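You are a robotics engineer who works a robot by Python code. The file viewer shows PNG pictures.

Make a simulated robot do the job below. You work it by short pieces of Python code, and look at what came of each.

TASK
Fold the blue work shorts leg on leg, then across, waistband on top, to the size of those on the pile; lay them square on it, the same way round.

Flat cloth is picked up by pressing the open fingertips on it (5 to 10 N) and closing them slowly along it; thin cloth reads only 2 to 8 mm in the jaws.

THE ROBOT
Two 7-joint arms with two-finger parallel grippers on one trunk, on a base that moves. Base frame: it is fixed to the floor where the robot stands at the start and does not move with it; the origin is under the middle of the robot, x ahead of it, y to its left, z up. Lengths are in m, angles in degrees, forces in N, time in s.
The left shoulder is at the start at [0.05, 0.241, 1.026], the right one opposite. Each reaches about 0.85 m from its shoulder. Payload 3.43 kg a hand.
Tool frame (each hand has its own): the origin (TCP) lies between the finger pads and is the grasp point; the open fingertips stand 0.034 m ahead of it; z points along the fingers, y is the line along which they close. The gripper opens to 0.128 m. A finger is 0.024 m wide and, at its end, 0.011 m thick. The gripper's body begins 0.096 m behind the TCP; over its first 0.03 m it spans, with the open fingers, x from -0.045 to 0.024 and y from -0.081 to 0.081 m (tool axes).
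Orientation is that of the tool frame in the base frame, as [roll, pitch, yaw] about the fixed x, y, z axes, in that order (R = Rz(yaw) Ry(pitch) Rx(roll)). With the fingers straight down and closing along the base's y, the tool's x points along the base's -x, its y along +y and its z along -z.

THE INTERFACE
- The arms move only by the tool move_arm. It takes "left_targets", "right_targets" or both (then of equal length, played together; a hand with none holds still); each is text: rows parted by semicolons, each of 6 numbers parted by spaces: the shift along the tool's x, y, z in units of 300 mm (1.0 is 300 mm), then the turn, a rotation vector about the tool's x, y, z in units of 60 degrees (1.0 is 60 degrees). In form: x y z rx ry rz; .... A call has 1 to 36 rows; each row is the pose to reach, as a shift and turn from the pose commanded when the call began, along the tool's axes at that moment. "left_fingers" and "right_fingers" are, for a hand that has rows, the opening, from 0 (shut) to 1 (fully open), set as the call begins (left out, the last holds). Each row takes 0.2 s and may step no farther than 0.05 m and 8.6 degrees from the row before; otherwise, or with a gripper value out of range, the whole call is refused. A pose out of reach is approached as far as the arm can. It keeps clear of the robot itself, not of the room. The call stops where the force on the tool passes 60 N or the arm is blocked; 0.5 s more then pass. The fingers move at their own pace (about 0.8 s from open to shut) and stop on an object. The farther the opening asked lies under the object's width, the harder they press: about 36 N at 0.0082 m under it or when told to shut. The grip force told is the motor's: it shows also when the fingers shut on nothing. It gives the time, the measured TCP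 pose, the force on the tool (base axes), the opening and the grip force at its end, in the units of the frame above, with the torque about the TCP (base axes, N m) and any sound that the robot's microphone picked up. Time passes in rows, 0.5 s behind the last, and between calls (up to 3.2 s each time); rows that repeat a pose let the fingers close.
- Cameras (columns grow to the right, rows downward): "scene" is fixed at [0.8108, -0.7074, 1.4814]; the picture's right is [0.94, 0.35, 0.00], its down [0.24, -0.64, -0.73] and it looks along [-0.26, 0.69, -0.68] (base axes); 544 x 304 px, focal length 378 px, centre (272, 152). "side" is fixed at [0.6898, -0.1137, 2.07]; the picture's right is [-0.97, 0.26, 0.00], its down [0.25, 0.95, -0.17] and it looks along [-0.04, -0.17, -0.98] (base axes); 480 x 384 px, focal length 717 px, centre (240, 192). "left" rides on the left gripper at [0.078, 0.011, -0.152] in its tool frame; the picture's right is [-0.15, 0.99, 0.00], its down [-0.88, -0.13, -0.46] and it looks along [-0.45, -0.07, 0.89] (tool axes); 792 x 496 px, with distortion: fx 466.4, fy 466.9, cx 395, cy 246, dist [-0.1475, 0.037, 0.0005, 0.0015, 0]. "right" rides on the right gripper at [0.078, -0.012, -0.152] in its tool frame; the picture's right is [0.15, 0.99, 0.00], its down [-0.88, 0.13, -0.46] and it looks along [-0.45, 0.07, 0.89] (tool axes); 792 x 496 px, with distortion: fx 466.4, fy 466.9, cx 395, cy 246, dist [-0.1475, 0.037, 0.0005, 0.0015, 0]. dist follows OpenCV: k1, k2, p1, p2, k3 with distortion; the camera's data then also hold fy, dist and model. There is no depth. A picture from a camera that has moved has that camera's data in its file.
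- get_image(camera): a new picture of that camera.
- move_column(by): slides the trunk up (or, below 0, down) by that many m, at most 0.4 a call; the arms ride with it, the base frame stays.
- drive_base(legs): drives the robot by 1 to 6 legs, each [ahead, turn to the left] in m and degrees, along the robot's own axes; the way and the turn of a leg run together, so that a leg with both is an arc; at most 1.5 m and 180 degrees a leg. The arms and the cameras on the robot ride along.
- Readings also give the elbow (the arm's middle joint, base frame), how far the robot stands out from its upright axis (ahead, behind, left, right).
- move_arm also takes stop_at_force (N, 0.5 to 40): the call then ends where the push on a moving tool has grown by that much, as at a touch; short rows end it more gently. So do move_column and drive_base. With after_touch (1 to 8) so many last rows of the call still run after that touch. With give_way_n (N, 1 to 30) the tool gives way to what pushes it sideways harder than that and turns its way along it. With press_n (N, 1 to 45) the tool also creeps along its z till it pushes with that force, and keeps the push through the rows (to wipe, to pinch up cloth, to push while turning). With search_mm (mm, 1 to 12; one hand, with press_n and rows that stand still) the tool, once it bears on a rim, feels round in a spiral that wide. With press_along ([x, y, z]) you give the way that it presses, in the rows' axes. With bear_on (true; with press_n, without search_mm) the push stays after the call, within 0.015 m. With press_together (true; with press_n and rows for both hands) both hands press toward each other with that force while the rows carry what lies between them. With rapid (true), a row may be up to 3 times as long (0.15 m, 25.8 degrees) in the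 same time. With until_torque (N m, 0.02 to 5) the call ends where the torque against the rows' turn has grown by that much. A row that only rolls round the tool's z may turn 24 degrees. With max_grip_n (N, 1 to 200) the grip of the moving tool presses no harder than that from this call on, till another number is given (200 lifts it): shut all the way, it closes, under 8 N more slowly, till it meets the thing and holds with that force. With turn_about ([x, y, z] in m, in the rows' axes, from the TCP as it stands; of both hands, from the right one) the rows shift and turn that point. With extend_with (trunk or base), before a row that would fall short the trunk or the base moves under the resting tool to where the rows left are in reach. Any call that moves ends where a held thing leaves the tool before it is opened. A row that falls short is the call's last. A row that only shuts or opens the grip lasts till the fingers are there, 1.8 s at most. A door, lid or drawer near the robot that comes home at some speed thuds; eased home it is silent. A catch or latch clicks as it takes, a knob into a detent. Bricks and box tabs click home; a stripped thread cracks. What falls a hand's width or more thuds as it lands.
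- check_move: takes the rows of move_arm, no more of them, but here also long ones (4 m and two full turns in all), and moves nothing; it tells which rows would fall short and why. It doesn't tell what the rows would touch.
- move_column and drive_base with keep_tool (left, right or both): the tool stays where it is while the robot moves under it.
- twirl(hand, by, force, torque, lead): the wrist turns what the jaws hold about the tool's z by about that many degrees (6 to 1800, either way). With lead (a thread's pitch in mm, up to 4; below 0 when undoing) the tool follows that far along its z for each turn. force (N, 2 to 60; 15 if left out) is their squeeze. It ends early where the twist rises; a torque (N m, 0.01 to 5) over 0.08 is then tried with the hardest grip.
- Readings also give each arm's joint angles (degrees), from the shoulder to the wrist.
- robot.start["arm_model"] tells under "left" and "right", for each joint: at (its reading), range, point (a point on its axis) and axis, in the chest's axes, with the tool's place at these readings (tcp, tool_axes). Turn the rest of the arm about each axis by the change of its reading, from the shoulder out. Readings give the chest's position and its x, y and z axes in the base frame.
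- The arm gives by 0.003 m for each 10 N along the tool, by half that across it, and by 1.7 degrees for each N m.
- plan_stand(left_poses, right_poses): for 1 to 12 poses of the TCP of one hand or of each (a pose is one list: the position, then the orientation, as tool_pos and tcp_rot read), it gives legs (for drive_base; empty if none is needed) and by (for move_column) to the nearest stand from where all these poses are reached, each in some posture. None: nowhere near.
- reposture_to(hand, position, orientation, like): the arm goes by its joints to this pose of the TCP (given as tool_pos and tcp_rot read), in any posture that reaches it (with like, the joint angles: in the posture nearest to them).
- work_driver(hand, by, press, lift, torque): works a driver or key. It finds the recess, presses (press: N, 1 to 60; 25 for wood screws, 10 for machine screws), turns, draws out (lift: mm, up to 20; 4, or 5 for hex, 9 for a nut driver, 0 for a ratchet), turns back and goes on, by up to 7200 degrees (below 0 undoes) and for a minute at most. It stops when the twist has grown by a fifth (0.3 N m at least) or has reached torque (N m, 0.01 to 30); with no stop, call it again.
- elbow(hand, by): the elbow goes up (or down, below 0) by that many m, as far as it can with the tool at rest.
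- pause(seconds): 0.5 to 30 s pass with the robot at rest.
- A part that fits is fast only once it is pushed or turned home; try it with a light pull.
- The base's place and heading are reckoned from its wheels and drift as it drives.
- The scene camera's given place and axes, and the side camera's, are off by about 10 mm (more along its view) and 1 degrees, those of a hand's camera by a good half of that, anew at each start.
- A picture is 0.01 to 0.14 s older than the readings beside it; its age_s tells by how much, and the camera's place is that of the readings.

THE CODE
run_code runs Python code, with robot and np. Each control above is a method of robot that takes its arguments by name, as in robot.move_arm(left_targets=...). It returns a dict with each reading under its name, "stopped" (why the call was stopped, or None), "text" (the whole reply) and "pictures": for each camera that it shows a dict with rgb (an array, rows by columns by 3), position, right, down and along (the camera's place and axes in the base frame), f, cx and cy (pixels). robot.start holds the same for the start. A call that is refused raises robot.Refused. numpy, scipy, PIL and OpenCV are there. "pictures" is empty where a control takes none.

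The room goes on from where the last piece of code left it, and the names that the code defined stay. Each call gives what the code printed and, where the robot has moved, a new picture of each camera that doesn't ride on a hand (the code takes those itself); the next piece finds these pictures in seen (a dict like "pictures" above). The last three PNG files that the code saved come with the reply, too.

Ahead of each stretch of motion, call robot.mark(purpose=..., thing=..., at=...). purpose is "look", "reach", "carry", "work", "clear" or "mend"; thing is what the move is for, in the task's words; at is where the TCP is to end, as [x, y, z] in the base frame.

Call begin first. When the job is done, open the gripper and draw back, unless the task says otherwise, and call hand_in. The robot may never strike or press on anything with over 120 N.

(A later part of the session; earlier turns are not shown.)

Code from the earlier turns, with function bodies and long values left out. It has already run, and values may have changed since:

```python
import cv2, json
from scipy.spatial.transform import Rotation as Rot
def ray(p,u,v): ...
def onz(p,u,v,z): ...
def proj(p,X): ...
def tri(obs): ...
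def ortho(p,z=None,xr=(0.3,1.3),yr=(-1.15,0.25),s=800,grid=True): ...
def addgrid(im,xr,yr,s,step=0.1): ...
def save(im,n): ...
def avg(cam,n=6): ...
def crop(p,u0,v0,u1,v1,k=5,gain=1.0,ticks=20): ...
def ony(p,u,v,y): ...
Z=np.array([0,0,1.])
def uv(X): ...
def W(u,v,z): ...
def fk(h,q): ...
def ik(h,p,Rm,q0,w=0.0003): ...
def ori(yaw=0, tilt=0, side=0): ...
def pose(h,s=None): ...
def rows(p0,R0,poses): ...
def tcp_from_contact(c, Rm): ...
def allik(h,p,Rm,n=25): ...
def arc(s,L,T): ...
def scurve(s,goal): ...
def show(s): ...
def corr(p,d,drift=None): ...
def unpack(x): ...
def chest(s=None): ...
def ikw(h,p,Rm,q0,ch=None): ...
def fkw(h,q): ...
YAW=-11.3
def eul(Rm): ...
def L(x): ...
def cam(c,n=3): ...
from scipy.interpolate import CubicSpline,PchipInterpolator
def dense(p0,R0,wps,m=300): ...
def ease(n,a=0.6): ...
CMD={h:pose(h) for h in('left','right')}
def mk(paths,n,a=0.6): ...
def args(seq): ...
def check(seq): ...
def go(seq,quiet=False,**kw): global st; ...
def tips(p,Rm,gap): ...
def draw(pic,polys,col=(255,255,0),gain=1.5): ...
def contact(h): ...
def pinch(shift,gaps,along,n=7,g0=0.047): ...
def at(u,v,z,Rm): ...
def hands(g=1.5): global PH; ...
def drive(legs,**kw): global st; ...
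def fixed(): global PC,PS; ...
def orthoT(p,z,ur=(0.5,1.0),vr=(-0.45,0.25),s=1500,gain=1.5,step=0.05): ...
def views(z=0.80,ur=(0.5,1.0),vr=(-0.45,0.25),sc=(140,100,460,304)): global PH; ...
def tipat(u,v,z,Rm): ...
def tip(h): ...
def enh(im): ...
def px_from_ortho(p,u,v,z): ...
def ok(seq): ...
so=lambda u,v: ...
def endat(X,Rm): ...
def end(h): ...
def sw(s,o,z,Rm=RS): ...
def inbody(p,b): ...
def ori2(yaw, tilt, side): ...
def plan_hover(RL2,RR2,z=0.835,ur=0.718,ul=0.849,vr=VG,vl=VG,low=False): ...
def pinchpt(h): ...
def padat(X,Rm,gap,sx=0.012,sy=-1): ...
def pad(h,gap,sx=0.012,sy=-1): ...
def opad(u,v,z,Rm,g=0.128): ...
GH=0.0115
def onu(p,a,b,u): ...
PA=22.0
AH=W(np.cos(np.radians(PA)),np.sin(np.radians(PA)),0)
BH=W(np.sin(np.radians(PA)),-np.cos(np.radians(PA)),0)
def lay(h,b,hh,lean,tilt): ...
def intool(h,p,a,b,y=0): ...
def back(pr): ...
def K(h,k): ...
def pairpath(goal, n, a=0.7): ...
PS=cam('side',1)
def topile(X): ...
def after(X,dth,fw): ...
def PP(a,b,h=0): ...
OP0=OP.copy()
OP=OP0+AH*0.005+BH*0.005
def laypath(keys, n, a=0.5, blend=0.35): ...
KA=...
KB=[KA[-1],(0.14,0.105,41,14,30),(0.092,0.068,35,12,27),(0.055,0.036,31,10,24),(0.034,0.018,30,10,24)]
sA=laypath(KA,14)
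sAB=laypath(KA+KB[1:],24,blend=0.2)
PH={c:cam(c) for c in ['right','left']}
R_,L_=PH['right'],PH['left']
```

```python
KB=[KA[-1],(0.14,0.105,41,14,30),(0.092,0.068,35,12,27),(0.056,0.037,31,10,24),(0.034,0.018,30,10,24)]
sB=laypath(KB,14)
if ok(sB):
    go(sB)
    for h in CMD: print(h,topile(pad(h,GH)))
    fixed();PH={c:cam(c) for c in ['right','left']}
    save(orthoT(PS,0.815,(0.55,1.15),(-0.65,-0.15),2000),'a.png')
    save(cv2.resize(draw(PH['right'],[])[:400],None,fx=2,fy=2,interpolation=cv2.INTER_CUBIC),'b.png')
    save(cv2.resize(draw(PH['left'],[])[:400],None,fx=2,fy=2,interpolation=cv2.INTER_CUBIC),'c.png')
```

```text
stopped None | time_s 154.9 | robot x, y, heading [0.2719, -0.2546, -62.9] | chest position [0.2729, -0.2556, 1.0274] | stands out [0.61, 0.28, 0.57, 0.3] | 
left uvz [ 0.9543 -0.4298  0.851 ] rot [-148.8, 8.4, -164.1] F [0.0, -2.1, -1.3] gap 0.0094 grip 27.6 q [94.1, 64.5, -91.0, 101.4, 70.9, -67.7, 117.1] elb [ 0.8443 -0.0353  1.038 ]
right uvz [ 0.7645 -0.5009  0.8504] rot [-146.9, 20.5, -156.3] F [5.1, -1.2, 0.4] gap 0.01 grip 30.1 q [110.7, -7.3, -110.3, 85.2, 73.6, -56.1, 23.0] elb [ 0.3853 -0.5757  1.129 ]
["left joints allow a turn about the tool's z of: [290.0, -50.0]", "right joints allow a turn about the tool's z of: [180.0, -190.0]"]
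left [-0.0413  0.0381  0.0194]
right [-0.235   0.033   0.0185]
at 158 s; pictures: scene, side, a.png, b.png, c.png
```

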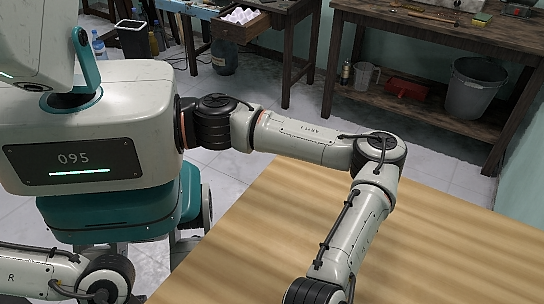

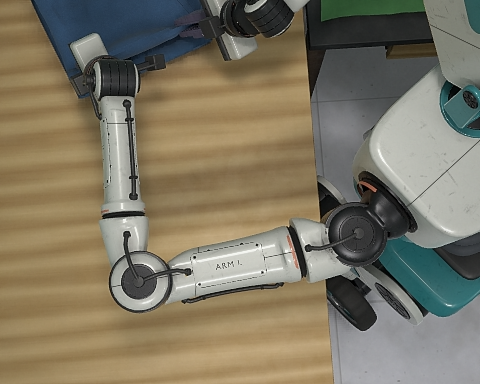

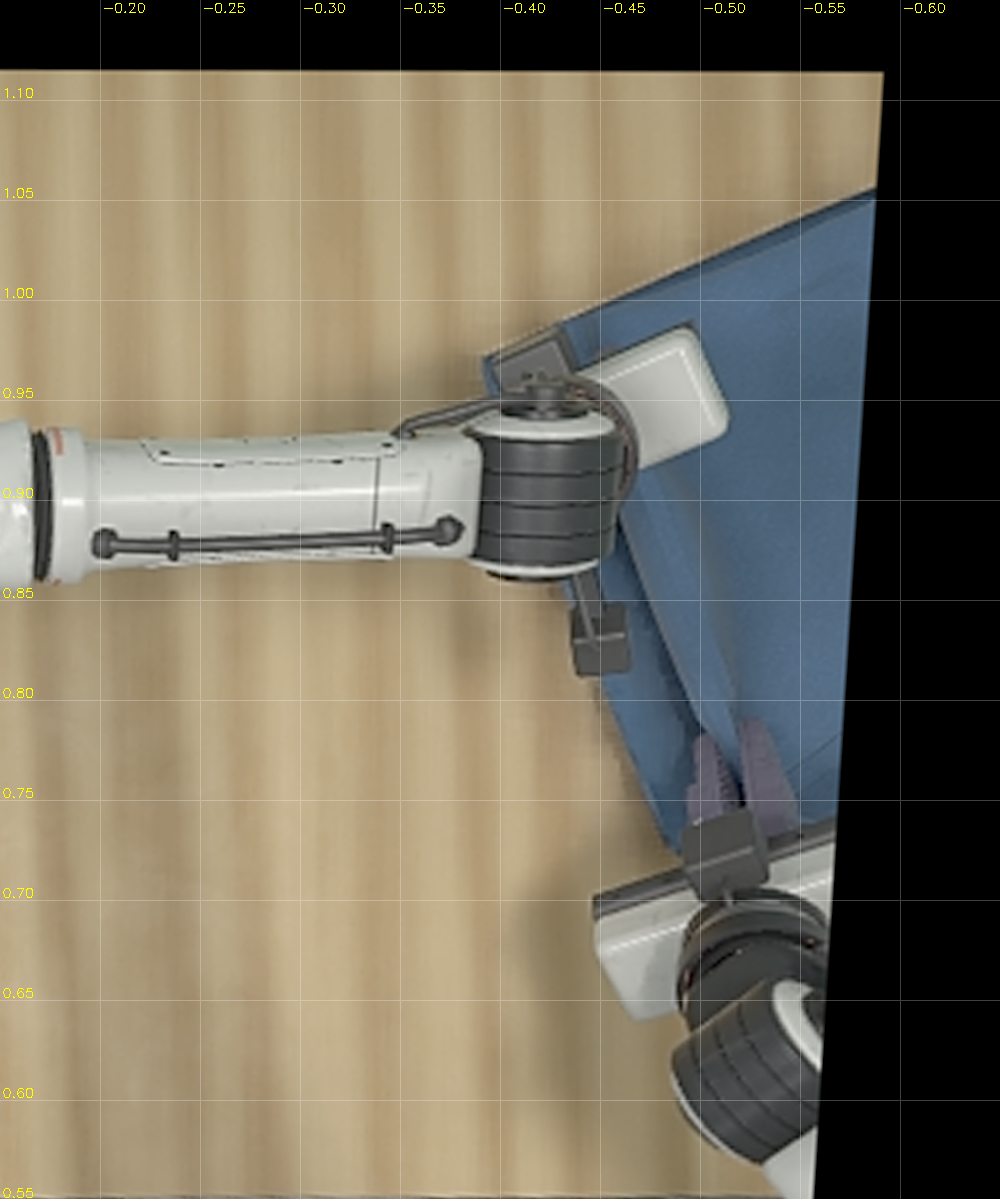

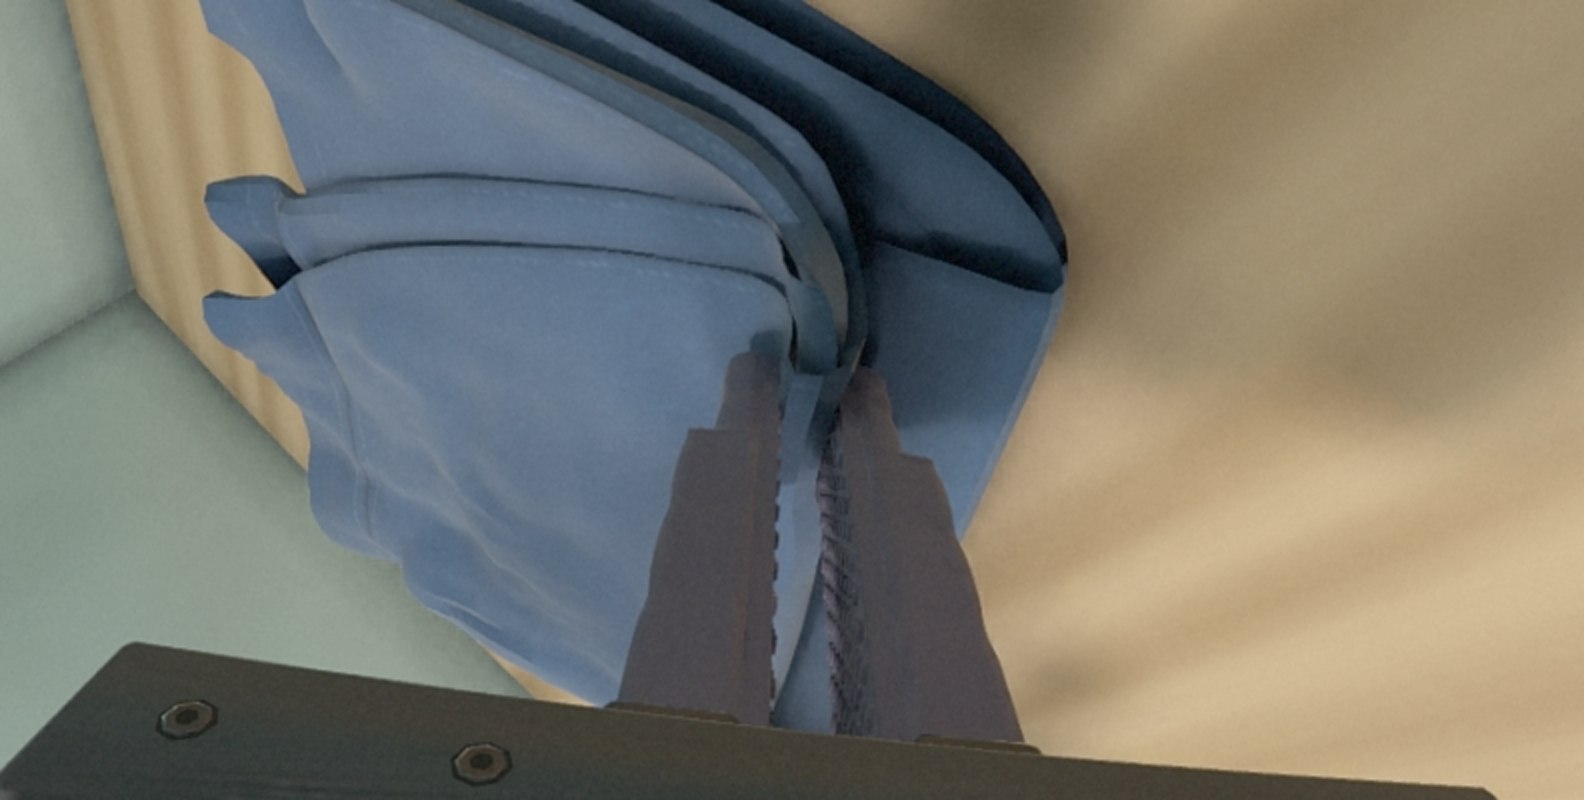

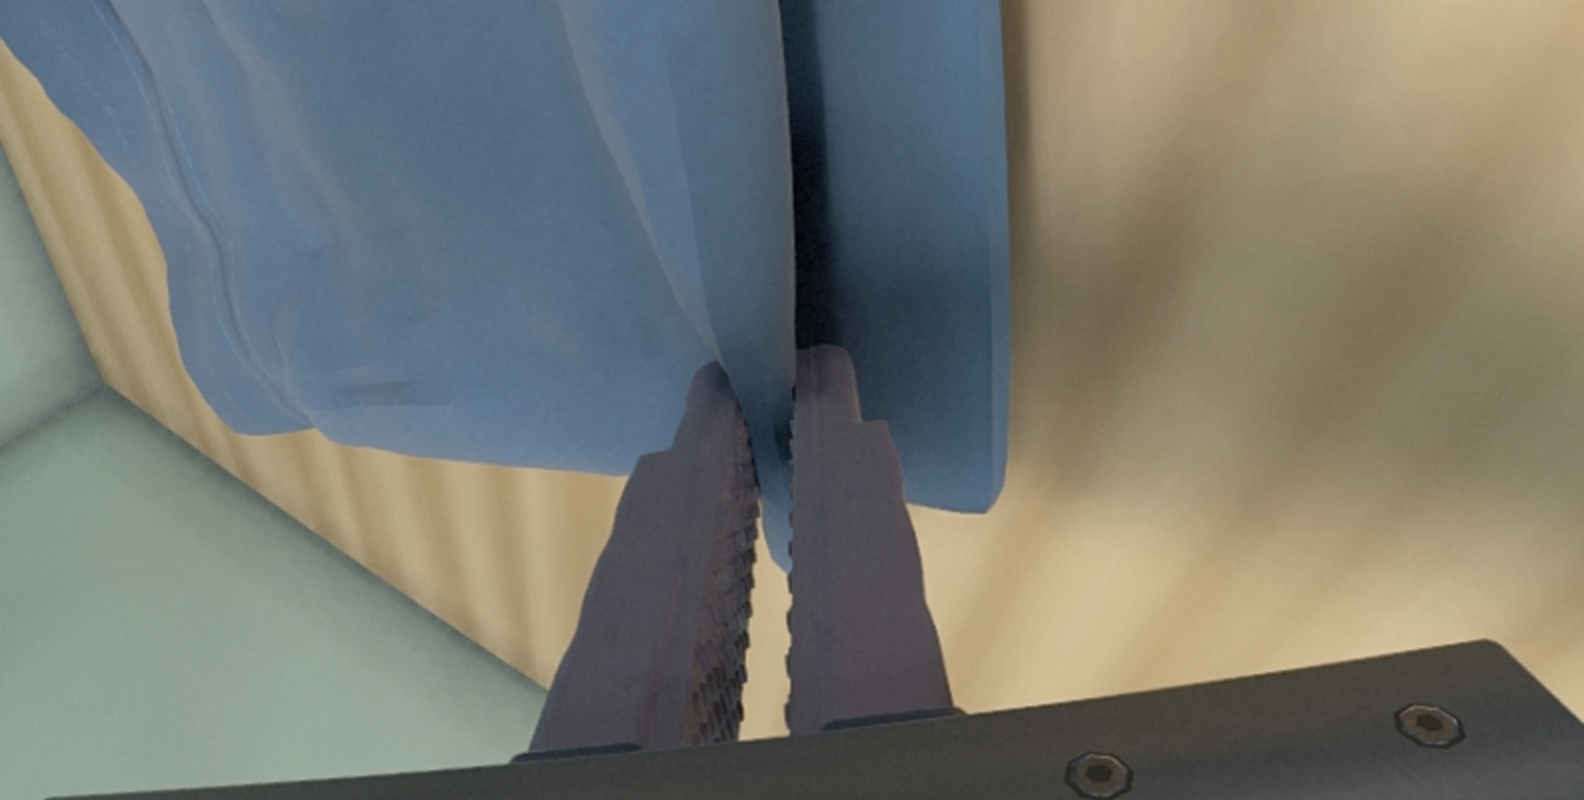

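```python
R_,L_=PH['right'],PH['left']
for nm,p,u_,v_,hs in [('pile far fold corner L',L_,494,256,(0,0.004)),('pile fold edge L',L_,495,20,(0,0.004)),('pile near corner R',R_,528,145,(-0.004,0,0.004)),('pile fold R',R_,477,265,(0,0.004)),
   ('wb far L',L_,122,217,(0.012,0.02,0.03)),('wb mid L',L_,83,135,(0.012,0.02,0.03)),('wb mid L',L_,20,42,(0.012,0.02,0.03)),('far edge L',L_,170,222,(0.012,0.02)),('far edge L',L_,305,237,(0.012,0.02)),
   ('wb low R',R_,103,97,(0.008,0.015,0.03)),('wb up R',R_,102,155,(0.012,0.02,0.03)),('hem R',R_,105,16,(0.0,0.008)),('hem R',R_,150,92,(0.0,0.008)),('seam low R',R_,140,100,(0.008,0.015)),('seam up R',R_,148,138,(0.012,0.02)),('seam far L',L_,152,208,(0.012,0.02))]:
    print(nm,[list(topile(onz(p,u_,v_,0.804+h_))) for h_ in hs])
def orthoP(p,h,ar=(-0.36,0.06),br=(-0.06,0.34),s=2000,gain=1.6,step=0.05,o=None):
    o=OP if o is None else o
    H=int((ar[1]-ar[0])*s);Wd=int((br[1]-br[0])*s)
    A,B=np.meshgrid(ar[1]-np.arange(H)/s,br[0]+np.arange(Wd)/s,indexing='ij')
    pts=o+A.reshape(-1,1)*AH+B.reshape(-1,1)*BH+h*Z
    q=proj(p,pts);c=(pts-p['position']); dz=c@p['along']; r=np.hypot(c@p['right'],c@p['down'])/np.maximum(dz,1e-6)
    q[(dz<0.02)|(r>1.35)]=-10;q=q.reshape(H,Wd,2).astype(np.float32)
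    im=cv2.remap(p['rgb'],q[...,0],q[...,1],cv2.INTER_CUBIC)
    im=np.ascontiguousarray((255*(np.clip(im,0,255)/255.)**(1/gain)).astype(np.uint8))
    for a in np.arange(np.ceil(ar[0]/step),ar[1]/step)*step:
        y=int((ar[1]-a)*s);im[y:y+1,::4]=(255,255,255);cv2.putText(im,'%.2f'%a,(2,y-2),0,0.4,(255,255,0),1)
    for b in np.arange(np.ceil(br[0]/step),br[1]/step)*step:
        x=int((b-br[0])*s);im[::4,x:x+1]=(255,255,255);cv2.putText(im,'%.2f'%b,(x+2,12),0,0.4,(255,255,0),1)
    pl=[(0,0),(0,0.257),(-0.184,0.257),(-0.195,0.188),(-0.294,0.188),(-0.29,0.05),(-0.266,0)]
    cv2.polylines(im,[np.array([[(b-br[0])*s,(ar[1]-a)*s] for a,b in pl]).astype(np.int32)],True,(255,80,80),1)
    return im
save(np.hstack([orthoP(L_,0.015),orthoP(R_,0.012)]),'a.png')
save(np.hstack([orthoP(PS,0.004,o=OP0),orthoP(L_,0.002)]),'b.png')
```

```text
pile far fold corner L [[np.float64(-0.0022), np.float64(-0.0049), np.float64(0.0)], [np.float64(-0.0057), np.float64(-0.0064), np.float64(0.004)]]
pile fold edge L [[np.float64(-0.1044), np.float64(-0.0088), np.float64(0.0)], [np.float64(-0.1053), np.float64(-0.0102), np.float64(0.004)]]
pile near corner R [[np.float64(-0.2682), np.float64(-0.0109), np.float64(-0.004)], [np.float64(-0.271), np.float64(-0.0115), np.float64(0.0)], [np.float64(-0.2738), np.float64(-0.0121), np.float64(0.004)]]
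pile fold R [[np.float64(-0.1961), np.float64(-0.0124), np.float64(0.0)], [np.float64(-0.2009), np.float64(-0.013), np.float64(0.004)]]
wb far L [[np.float64(0.0276), np.float64(0.3101), np.float64(0.012)], [np.float64(0.0184), np.float64(0.2895), np.float64(0.02)], [np.float64(0.0069), np.float64(0.2638), np.float64(0.03)]]
wb mid L [[np.float64(-0.0482), np.float64(0.3006), np.float64(0.012)], [np.float64(-0.0532), np.float64(0.2806), np.float64(0.02)], [np.float64(-0.0595), np.float64(0.2555), np.float64(0.03)]]
wb mid L [[np.float64(-0.1195), np.float64(0.3253), np.float64(0.012)], [np.float64(-0.1206), np.float64(0.3039), np.float64(0.02)], [np.float64(-0.122), np.float64(0.2771), np.float64(0.03)]]
far edge L [[np.float64(0.018), np.float64(0.2343), np.float64(0.012)], [np.float64(0.0094), np.float64(0.2179), np.float64(0.02)]]
far edge L [[np.float64(0.0015), np.float64(0.0986), np.float64(0.012)], [np.float64(-0.0062), np.float64(0.0897), np.float64(0.02)]]
wb low R [[np.float64(-0.1497), np.float64(0.3056), np.float64(0.008)], [np.float64(-0.161), np.float64(0.2885), np.float64(0.015)], [np.float64(-0.1852), np.float64(0.2517), np.float64(0.03)]]
wb up R [[np.float64(-0.0682), np.float64(0.3471), np.float64(0.012)], [np.float64(-0.0863), np.float64(0.3245), np.float64(0.02)], [np.float64(-0.109), np.float64(0.2961), np.float64(0.03)]]
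hem R [[np.float64(-0.2232), np.float64(0.2764), np.float64(0.0)], [np.float64(-0.2314), np.float64(0.2594), np.float64(0.008)]]
hem R [[np.float64(-0.1771), np.float64(0.2435), np.float64(0.0)], [np.float64(-0.1878), np.float64(0.2283), np.float64(0.008)]]
seam low R [[np.float64(-0.1737), np.float64(0.2455), np.float64(0.008)], [np.float64(-0.1838), np.float64(0.2314), np.float64(0.015)]]
seam up R [[np.float64(-0.1433), np.float64(0.2431), np.float64(0.012)], [np.float64(-0.1569), np.float64(0.2267), np.float64(0.02)]]
seam far L [[np.float64(0.0085), np.float64(0.2504), np.float64(0.012)], [np.float64(0.0004), np.float64(0.2331), np.float64(0.02)]]
at 158 s; pictures: a.png, b.png
```

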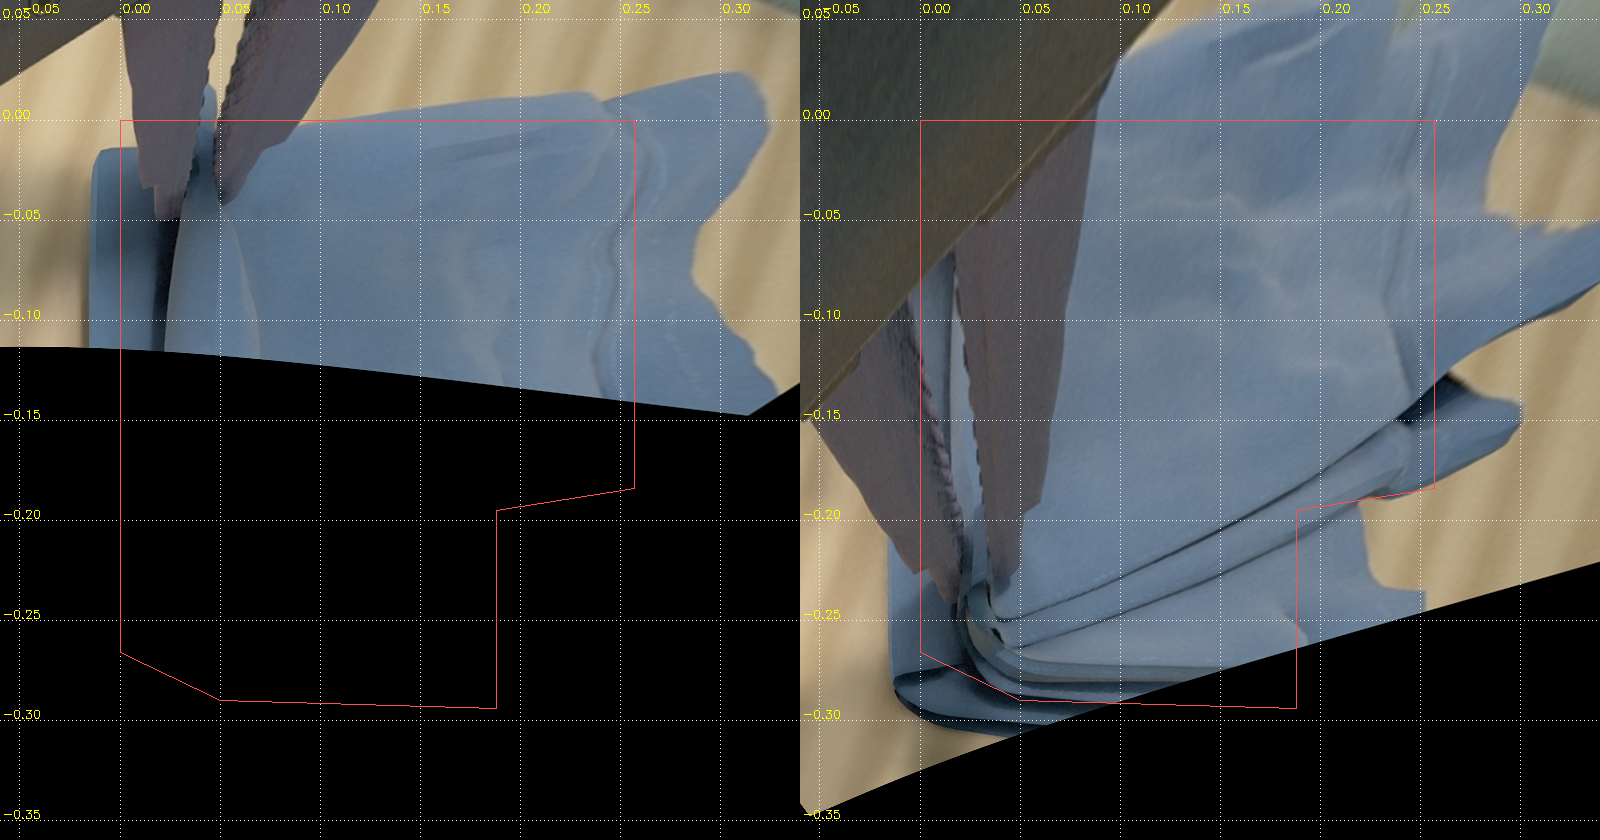

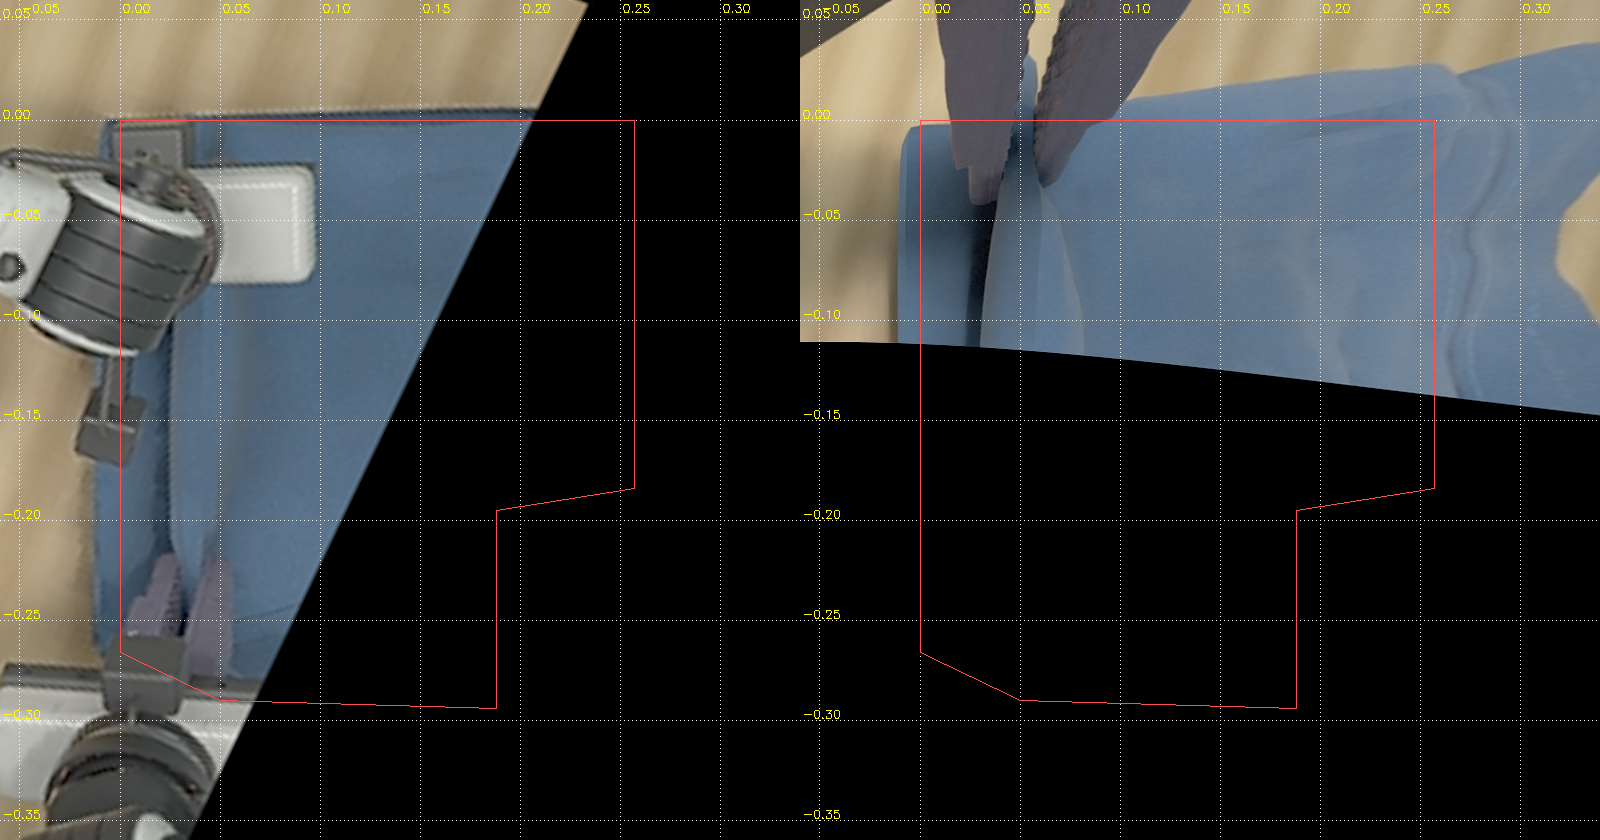

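```python
save(crop(PS,20,0,240,120,7,1.7,10),'a.png')
save(crop(R_,330,60,560,380,4,1.9),'b.png')
# fold edge in the jaws: ray onto the jaws' mid plane
for h,p,pts in (('left',L_,[(392,284),(380,255),(397,172),(393,20)]),('right',R_,[(398,190),(400,240),(392,352)])):
    P_,Rm=pose(h)
    for u_,v_ in pts:
        o,d=ray(p,u_,v_);t=((P_-o)@Rm[:,1])/(d@Rm[:,1]);X=o+t*d
        print(h,(u_,v_),np.round(Rm.T@(X-P_),3),topile(X))
X,res=tri([(R_,154,236),(L_,83,135)]);print(topile(X),res)
X,res=tri([(R_,203,292),(L_,122,217)]);print(topile(X),res)
X,res=tri([(R_,102,155),(L_,0,20)]);print(topile(X),res)
```

```text
left (392, 284) [ 0.01  -0.    -0.038] [-0.0519 -0.0034  0.0778]
left (380, 255) [ 0.028 -0.    -0.053] [-0.072  -0.0096  0.0882]
left (397, 172) [-0.007 -0.     0.114] [-0.0091  0.0719 -0.0486]
left (393, 20) [0.022 0.    6.825] [ 1.1126  3.4605 -5.7313]
right (398, 190) [-0.001  0.     0.062] [-0.212   0.0386 -0.0022]
right (400, 240) [ 0.001 -0.     0.003] [-0.2381  0.0114  0.0436]
right (392, 352) [-0.02   0.    -0.037] [-0.235  -0.0115  0.0819]
[-0.066   0.2296  0.0407] [array([ 0.4, -0.1]), array([-0.6,  0.3])]
[-0.0279  0.1842  0.05  ] [array([-11. ,   5.9]), array([16. , -9.7])]
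[-0.1366  0.2612  0.0412] [array([ 1.4, -0.5]), array([-2. ,  0.6])]
at 158 s; pictures: a.png, b.png
```

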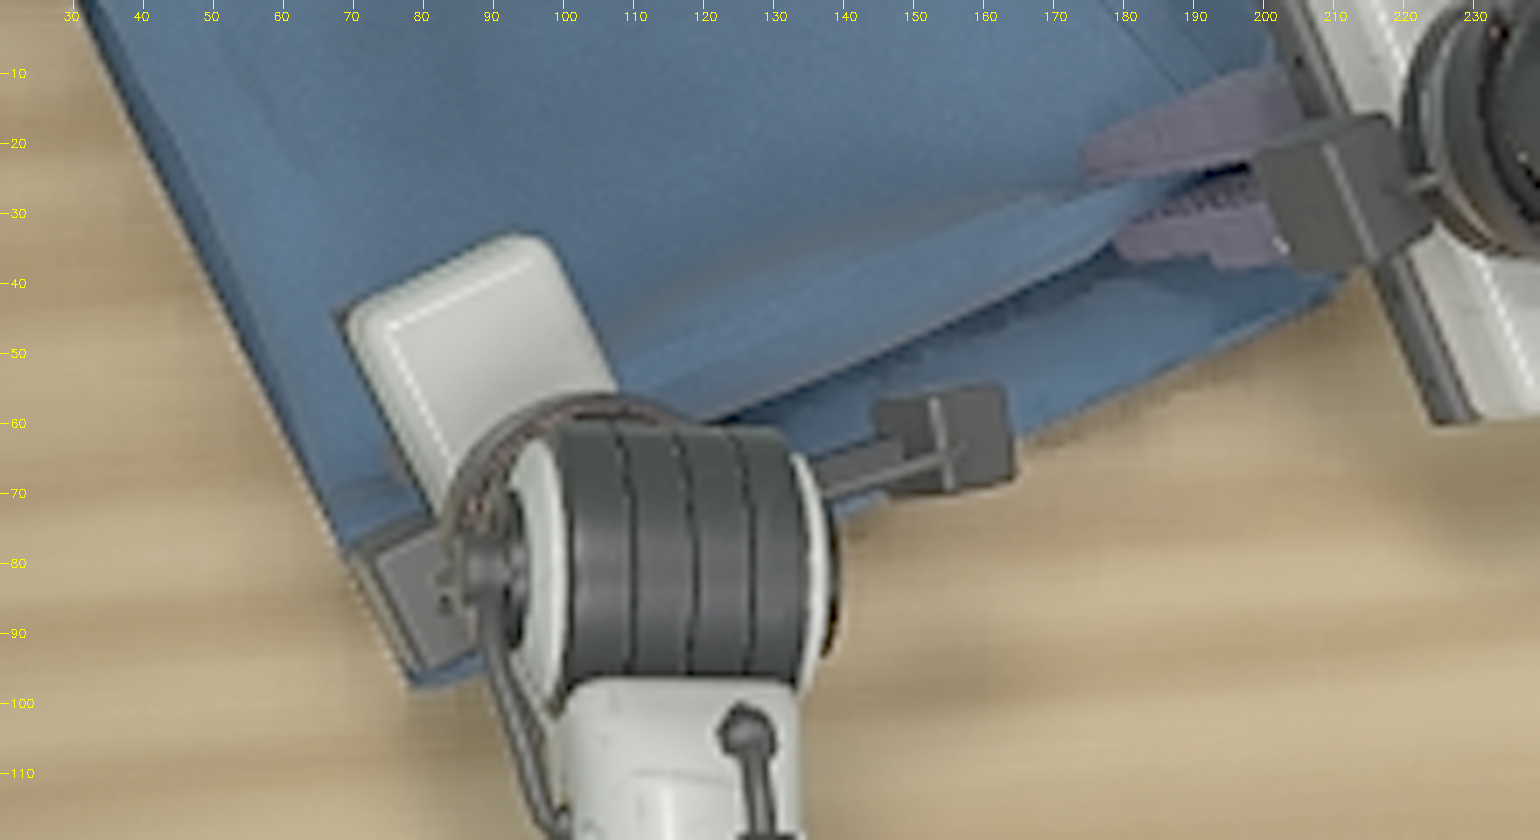

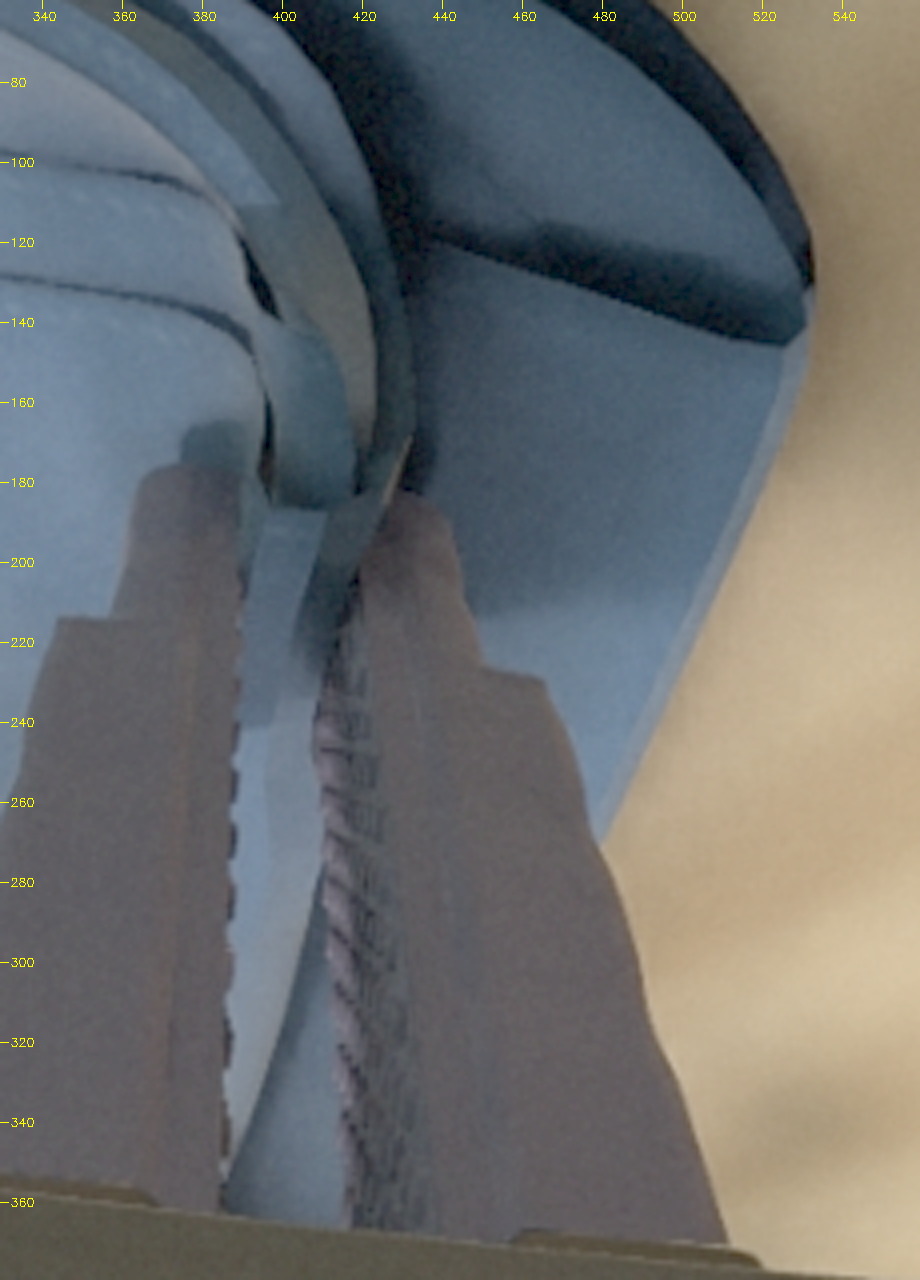

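```python
KC=[KB[-1],(0.030,0.027,31,10,24),(0.020,0.029,32,10,24),(0.014,0.021,32,10,24)]
sC=laypath(KC,7,a=0.4)
robot.mark(purpose='carry',thing='folded blue work shorts square on the pile',at=L(K('right',KC[-1])[0]))
if ok(sC):
    go(sC)
    for h in CMD: print(h,topile(pad(h,GH)))
    fixed();PH={c:cam(c) for c in ['right','left']};R_,L_=PH['right'],PH['left']
    save(np.hstack([orthoP(PS,0.004,o=OP0),orthoP(L_,0.004)]),'a.png')
    save(cv2.resize(draw(PH['right'],[])[:400],None,fx=2,fy=2,interpolation=cv2.INTER_CUBIC),'b.png')
    save(cv2.resize(draw(PH['left'],[])[:400],None,fx=2,fy=2,interpolation=cv2.INTER_CUBIC),'c.png')
```

```text
stopped None | time_s 160.5 | robot x, y, heading [0.2719, -0.2546, -62.9] | chest position [0.273, -0.2555, 1.0263] | stands out [0.59, 0.28, 0.59, 0.3] | 
left uvz [ 0.9464 -0.4094  0.8527] rot [-147.3, 8.6, -164.2] F [1.0, -1.2, -1.0] gap 0.0092 grip 27.4 q [93.7, 69.3, -90.3, 107.2, 69.6, -67.1, 118.1] elb [ 0.8382 -0.01    1.035 ]
right uvz [ 0.7571 -0.4812  0.8526] rot [-145.4, 20.1, -155.9] F [3.9, -0.6, -1.0] gap 0.01 grip 30.0 q [113.0, -9.1, -110.6, 88.4, 72.3, -57.6, 28.2] elb [ 0.3882 -0.5649  1.138 ]
["left joints allow a turn about the tool's z of: [290.0, -50.0]", "right joints allow a turn about the tool's z of: [180.0, -170.0]"]
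left [-0.041   0.0168  0.0217]
right [-0.2346  0.0127  0.0213]
at 161 s; pictures: scene, side, a.png, b.png, c.png
```

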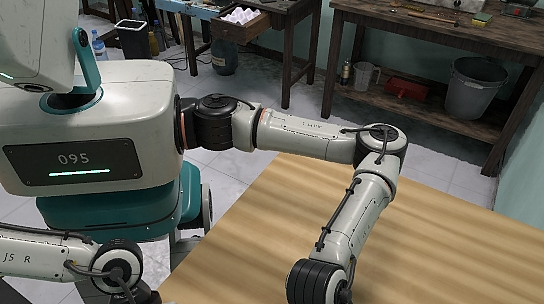

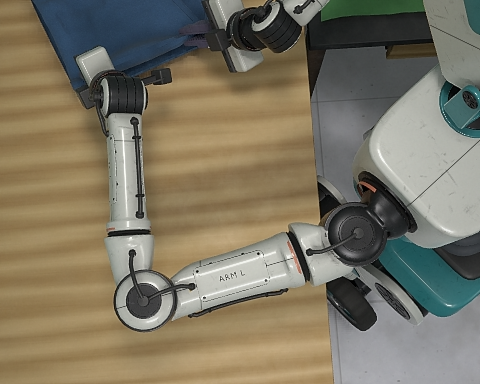

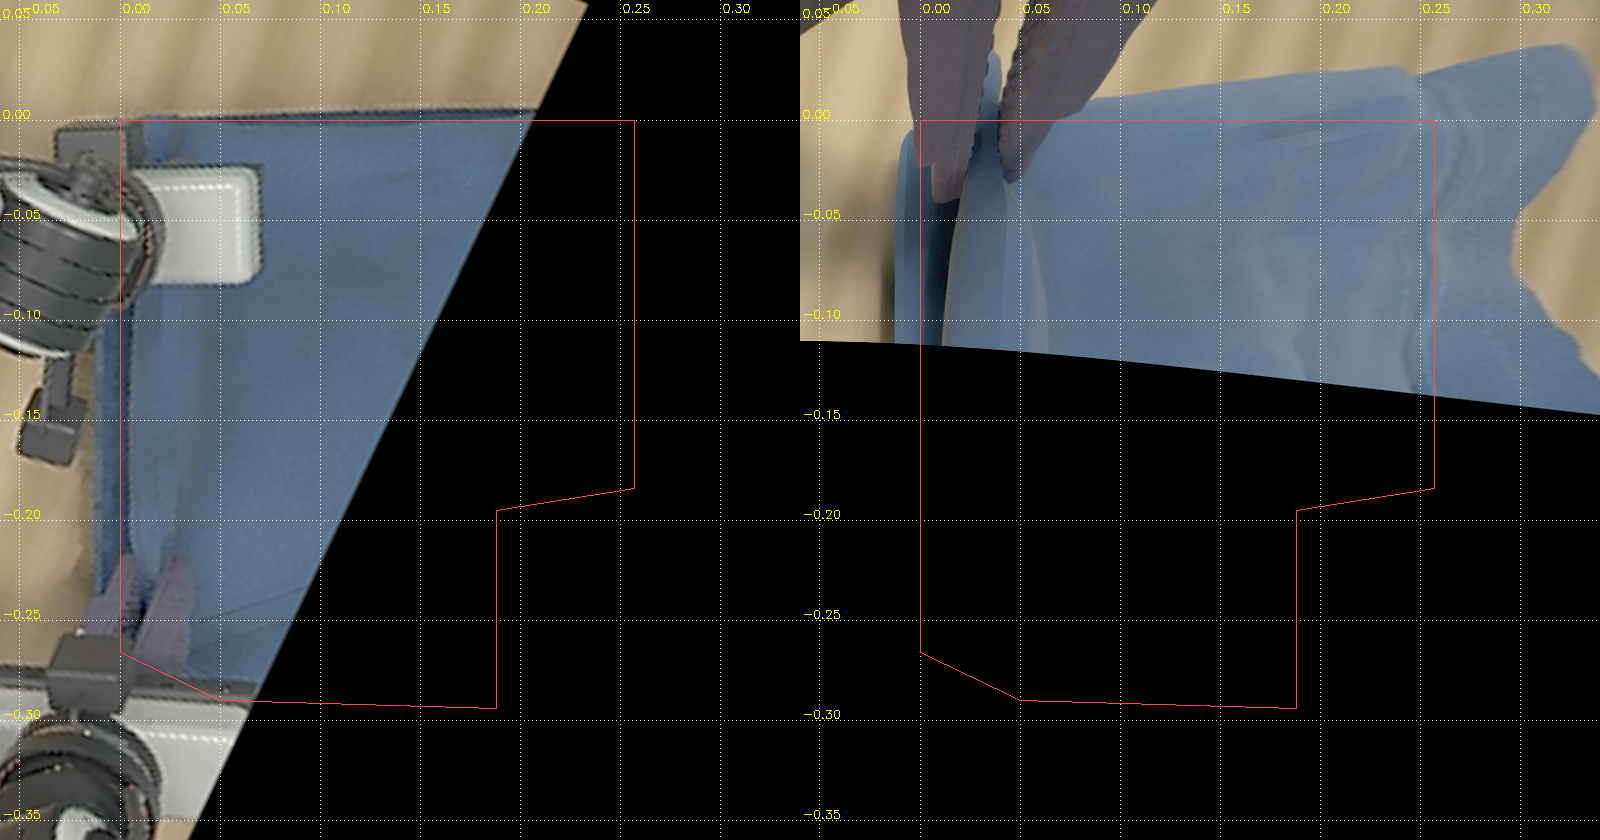

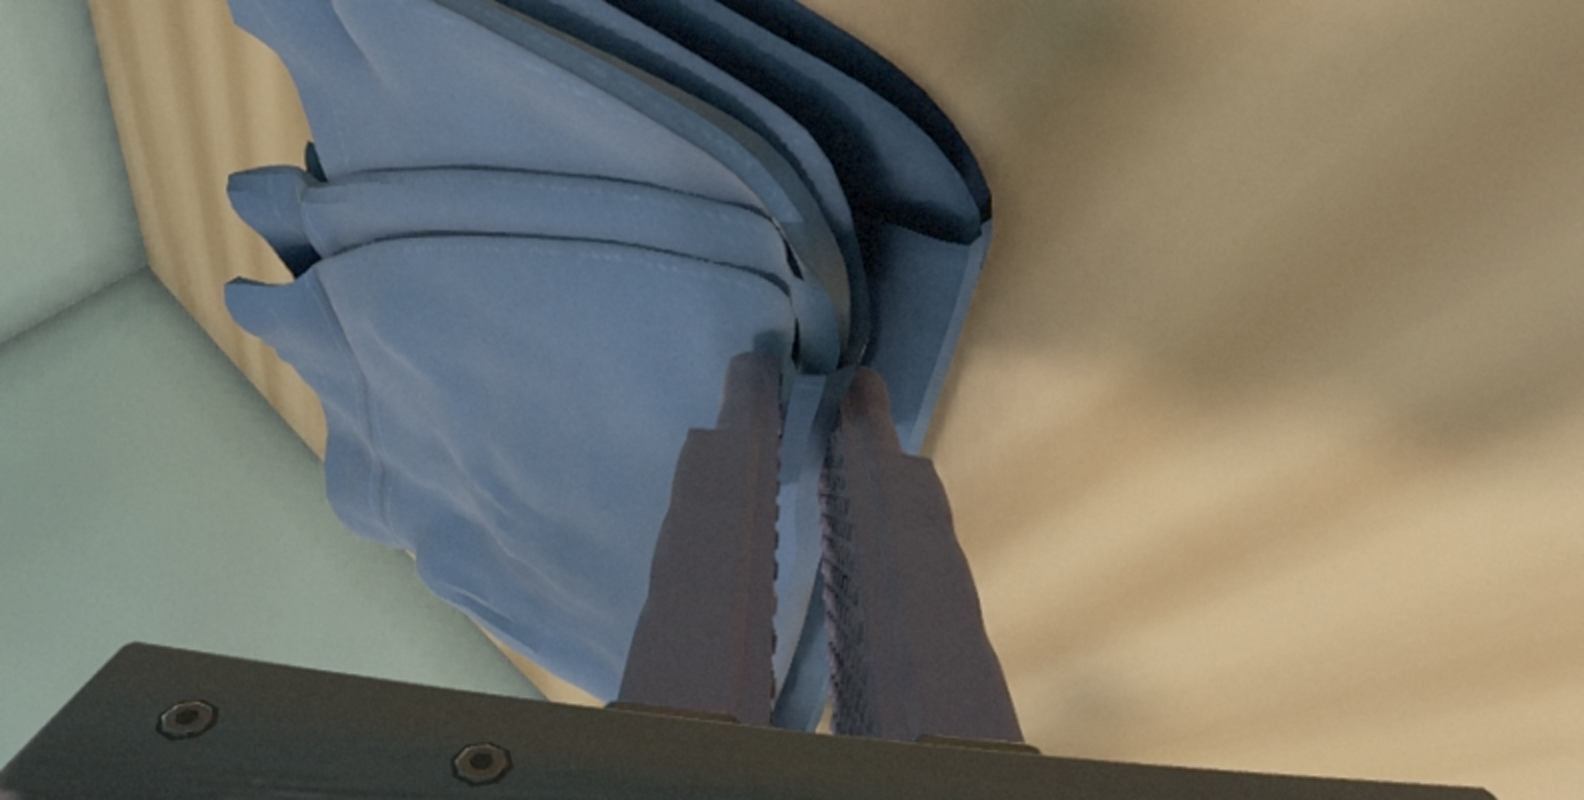

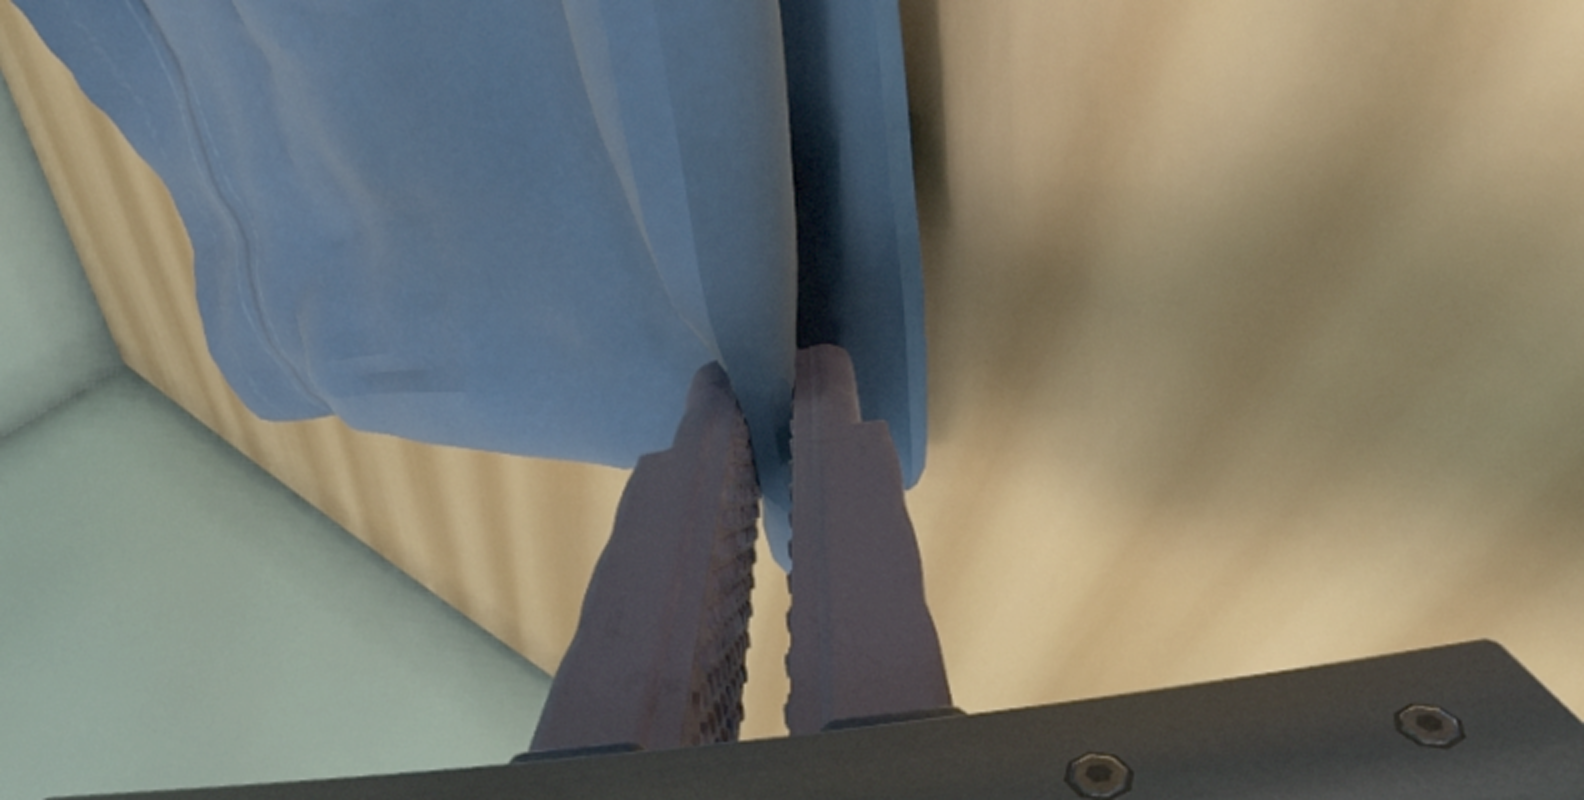

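```python
def PPo(a,b,h): return OP+AH*a+BH*b+h*Z
fin={'left':(PPo(-0.13,-0.17,0.23),ori(YAW+PA,8,-30)),'right':(PPo(-0.33,0.07,0.235),ori(YAW+PA,10,-8))}
seq={}
for h in CMD:
    p,Rm=CMD[h]
    first=[(p+Z*0.002-BH*0.001,Rm),(p+Z*0.004-BH*0.003,Rm),(p+Z*0.006-BH*0.006,Rm),(p+Z*0.011-BH*0.010,Rm)]
    f=dense(*first[-1],[(p-Rm[:,2]*0.07+Z*0.02,Rm),fin[h]])
    seq[h]=first+[f(s) for s in ease(11,0.6)]
robot.mark(purpose='clear',thing='folded blue work shorts on the pile',at=L(fin['right'][0]))
if ok(seq):
    go(seq,left_fingers=0.7,right_fingers=0.7)
    fixed();PH={c:cam(c) for c in ['right','left']};R_,L_=PH['right'],PH['left']
    save(np.hstack([orthoP(PS,0.01,o=OP0),orthoP(R_,0.015)]),'a.png')
    save(cv2.resize(draw(PH['right'],[])[:400],None,fx=2,fy=2,interpolation=cv2.INTER_CUBIC),'b.png')
    save(cv2.resize(draw(PH['left'],[])[:400],None,fx=2,fy=2,interpolation=cv2.INTER_CUBIC),'c.png')
```

```text
stopped None | time_s 164.1 | robot x, y, heading [0.2719, -0.2546, -62.9] | chest position [0.2731, -0.2554, 1.0259] | stands out [0.61, 0.28, 0.6, 0.3] | 
left uvz [ 0.7973 -0.2932  1.0339] rot [-149.6, 7.1, -165.3] F [3.1, 0.0, -2.2] gap 0.0892 grip 0.0 q [118.6, 76.4, -70.8, 128.5, 100.4, -103.1, 128.9] elb [0.8182 0.0391 1.075 ]
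right uvz [ 0.7016 -0.5912  1.0388] rot [-171.9, 10.1, -167.6] F [1.1, 1.9, -1.4] gap 0.09 grip 0.0 q [119.2, -5.3, -92.6, 44.5, 111.0, -94.3, -22.2] elb [ 0.3651 -0.5664  1.175 ]
["left joints allow a turn about the tool's z of: [300.0, -40.0]", "right joints allow a turn about the tool's z of: [200.0, -150.0]"]
at 164 s; pictures: scene, side, a.png, b.png, c.png
```

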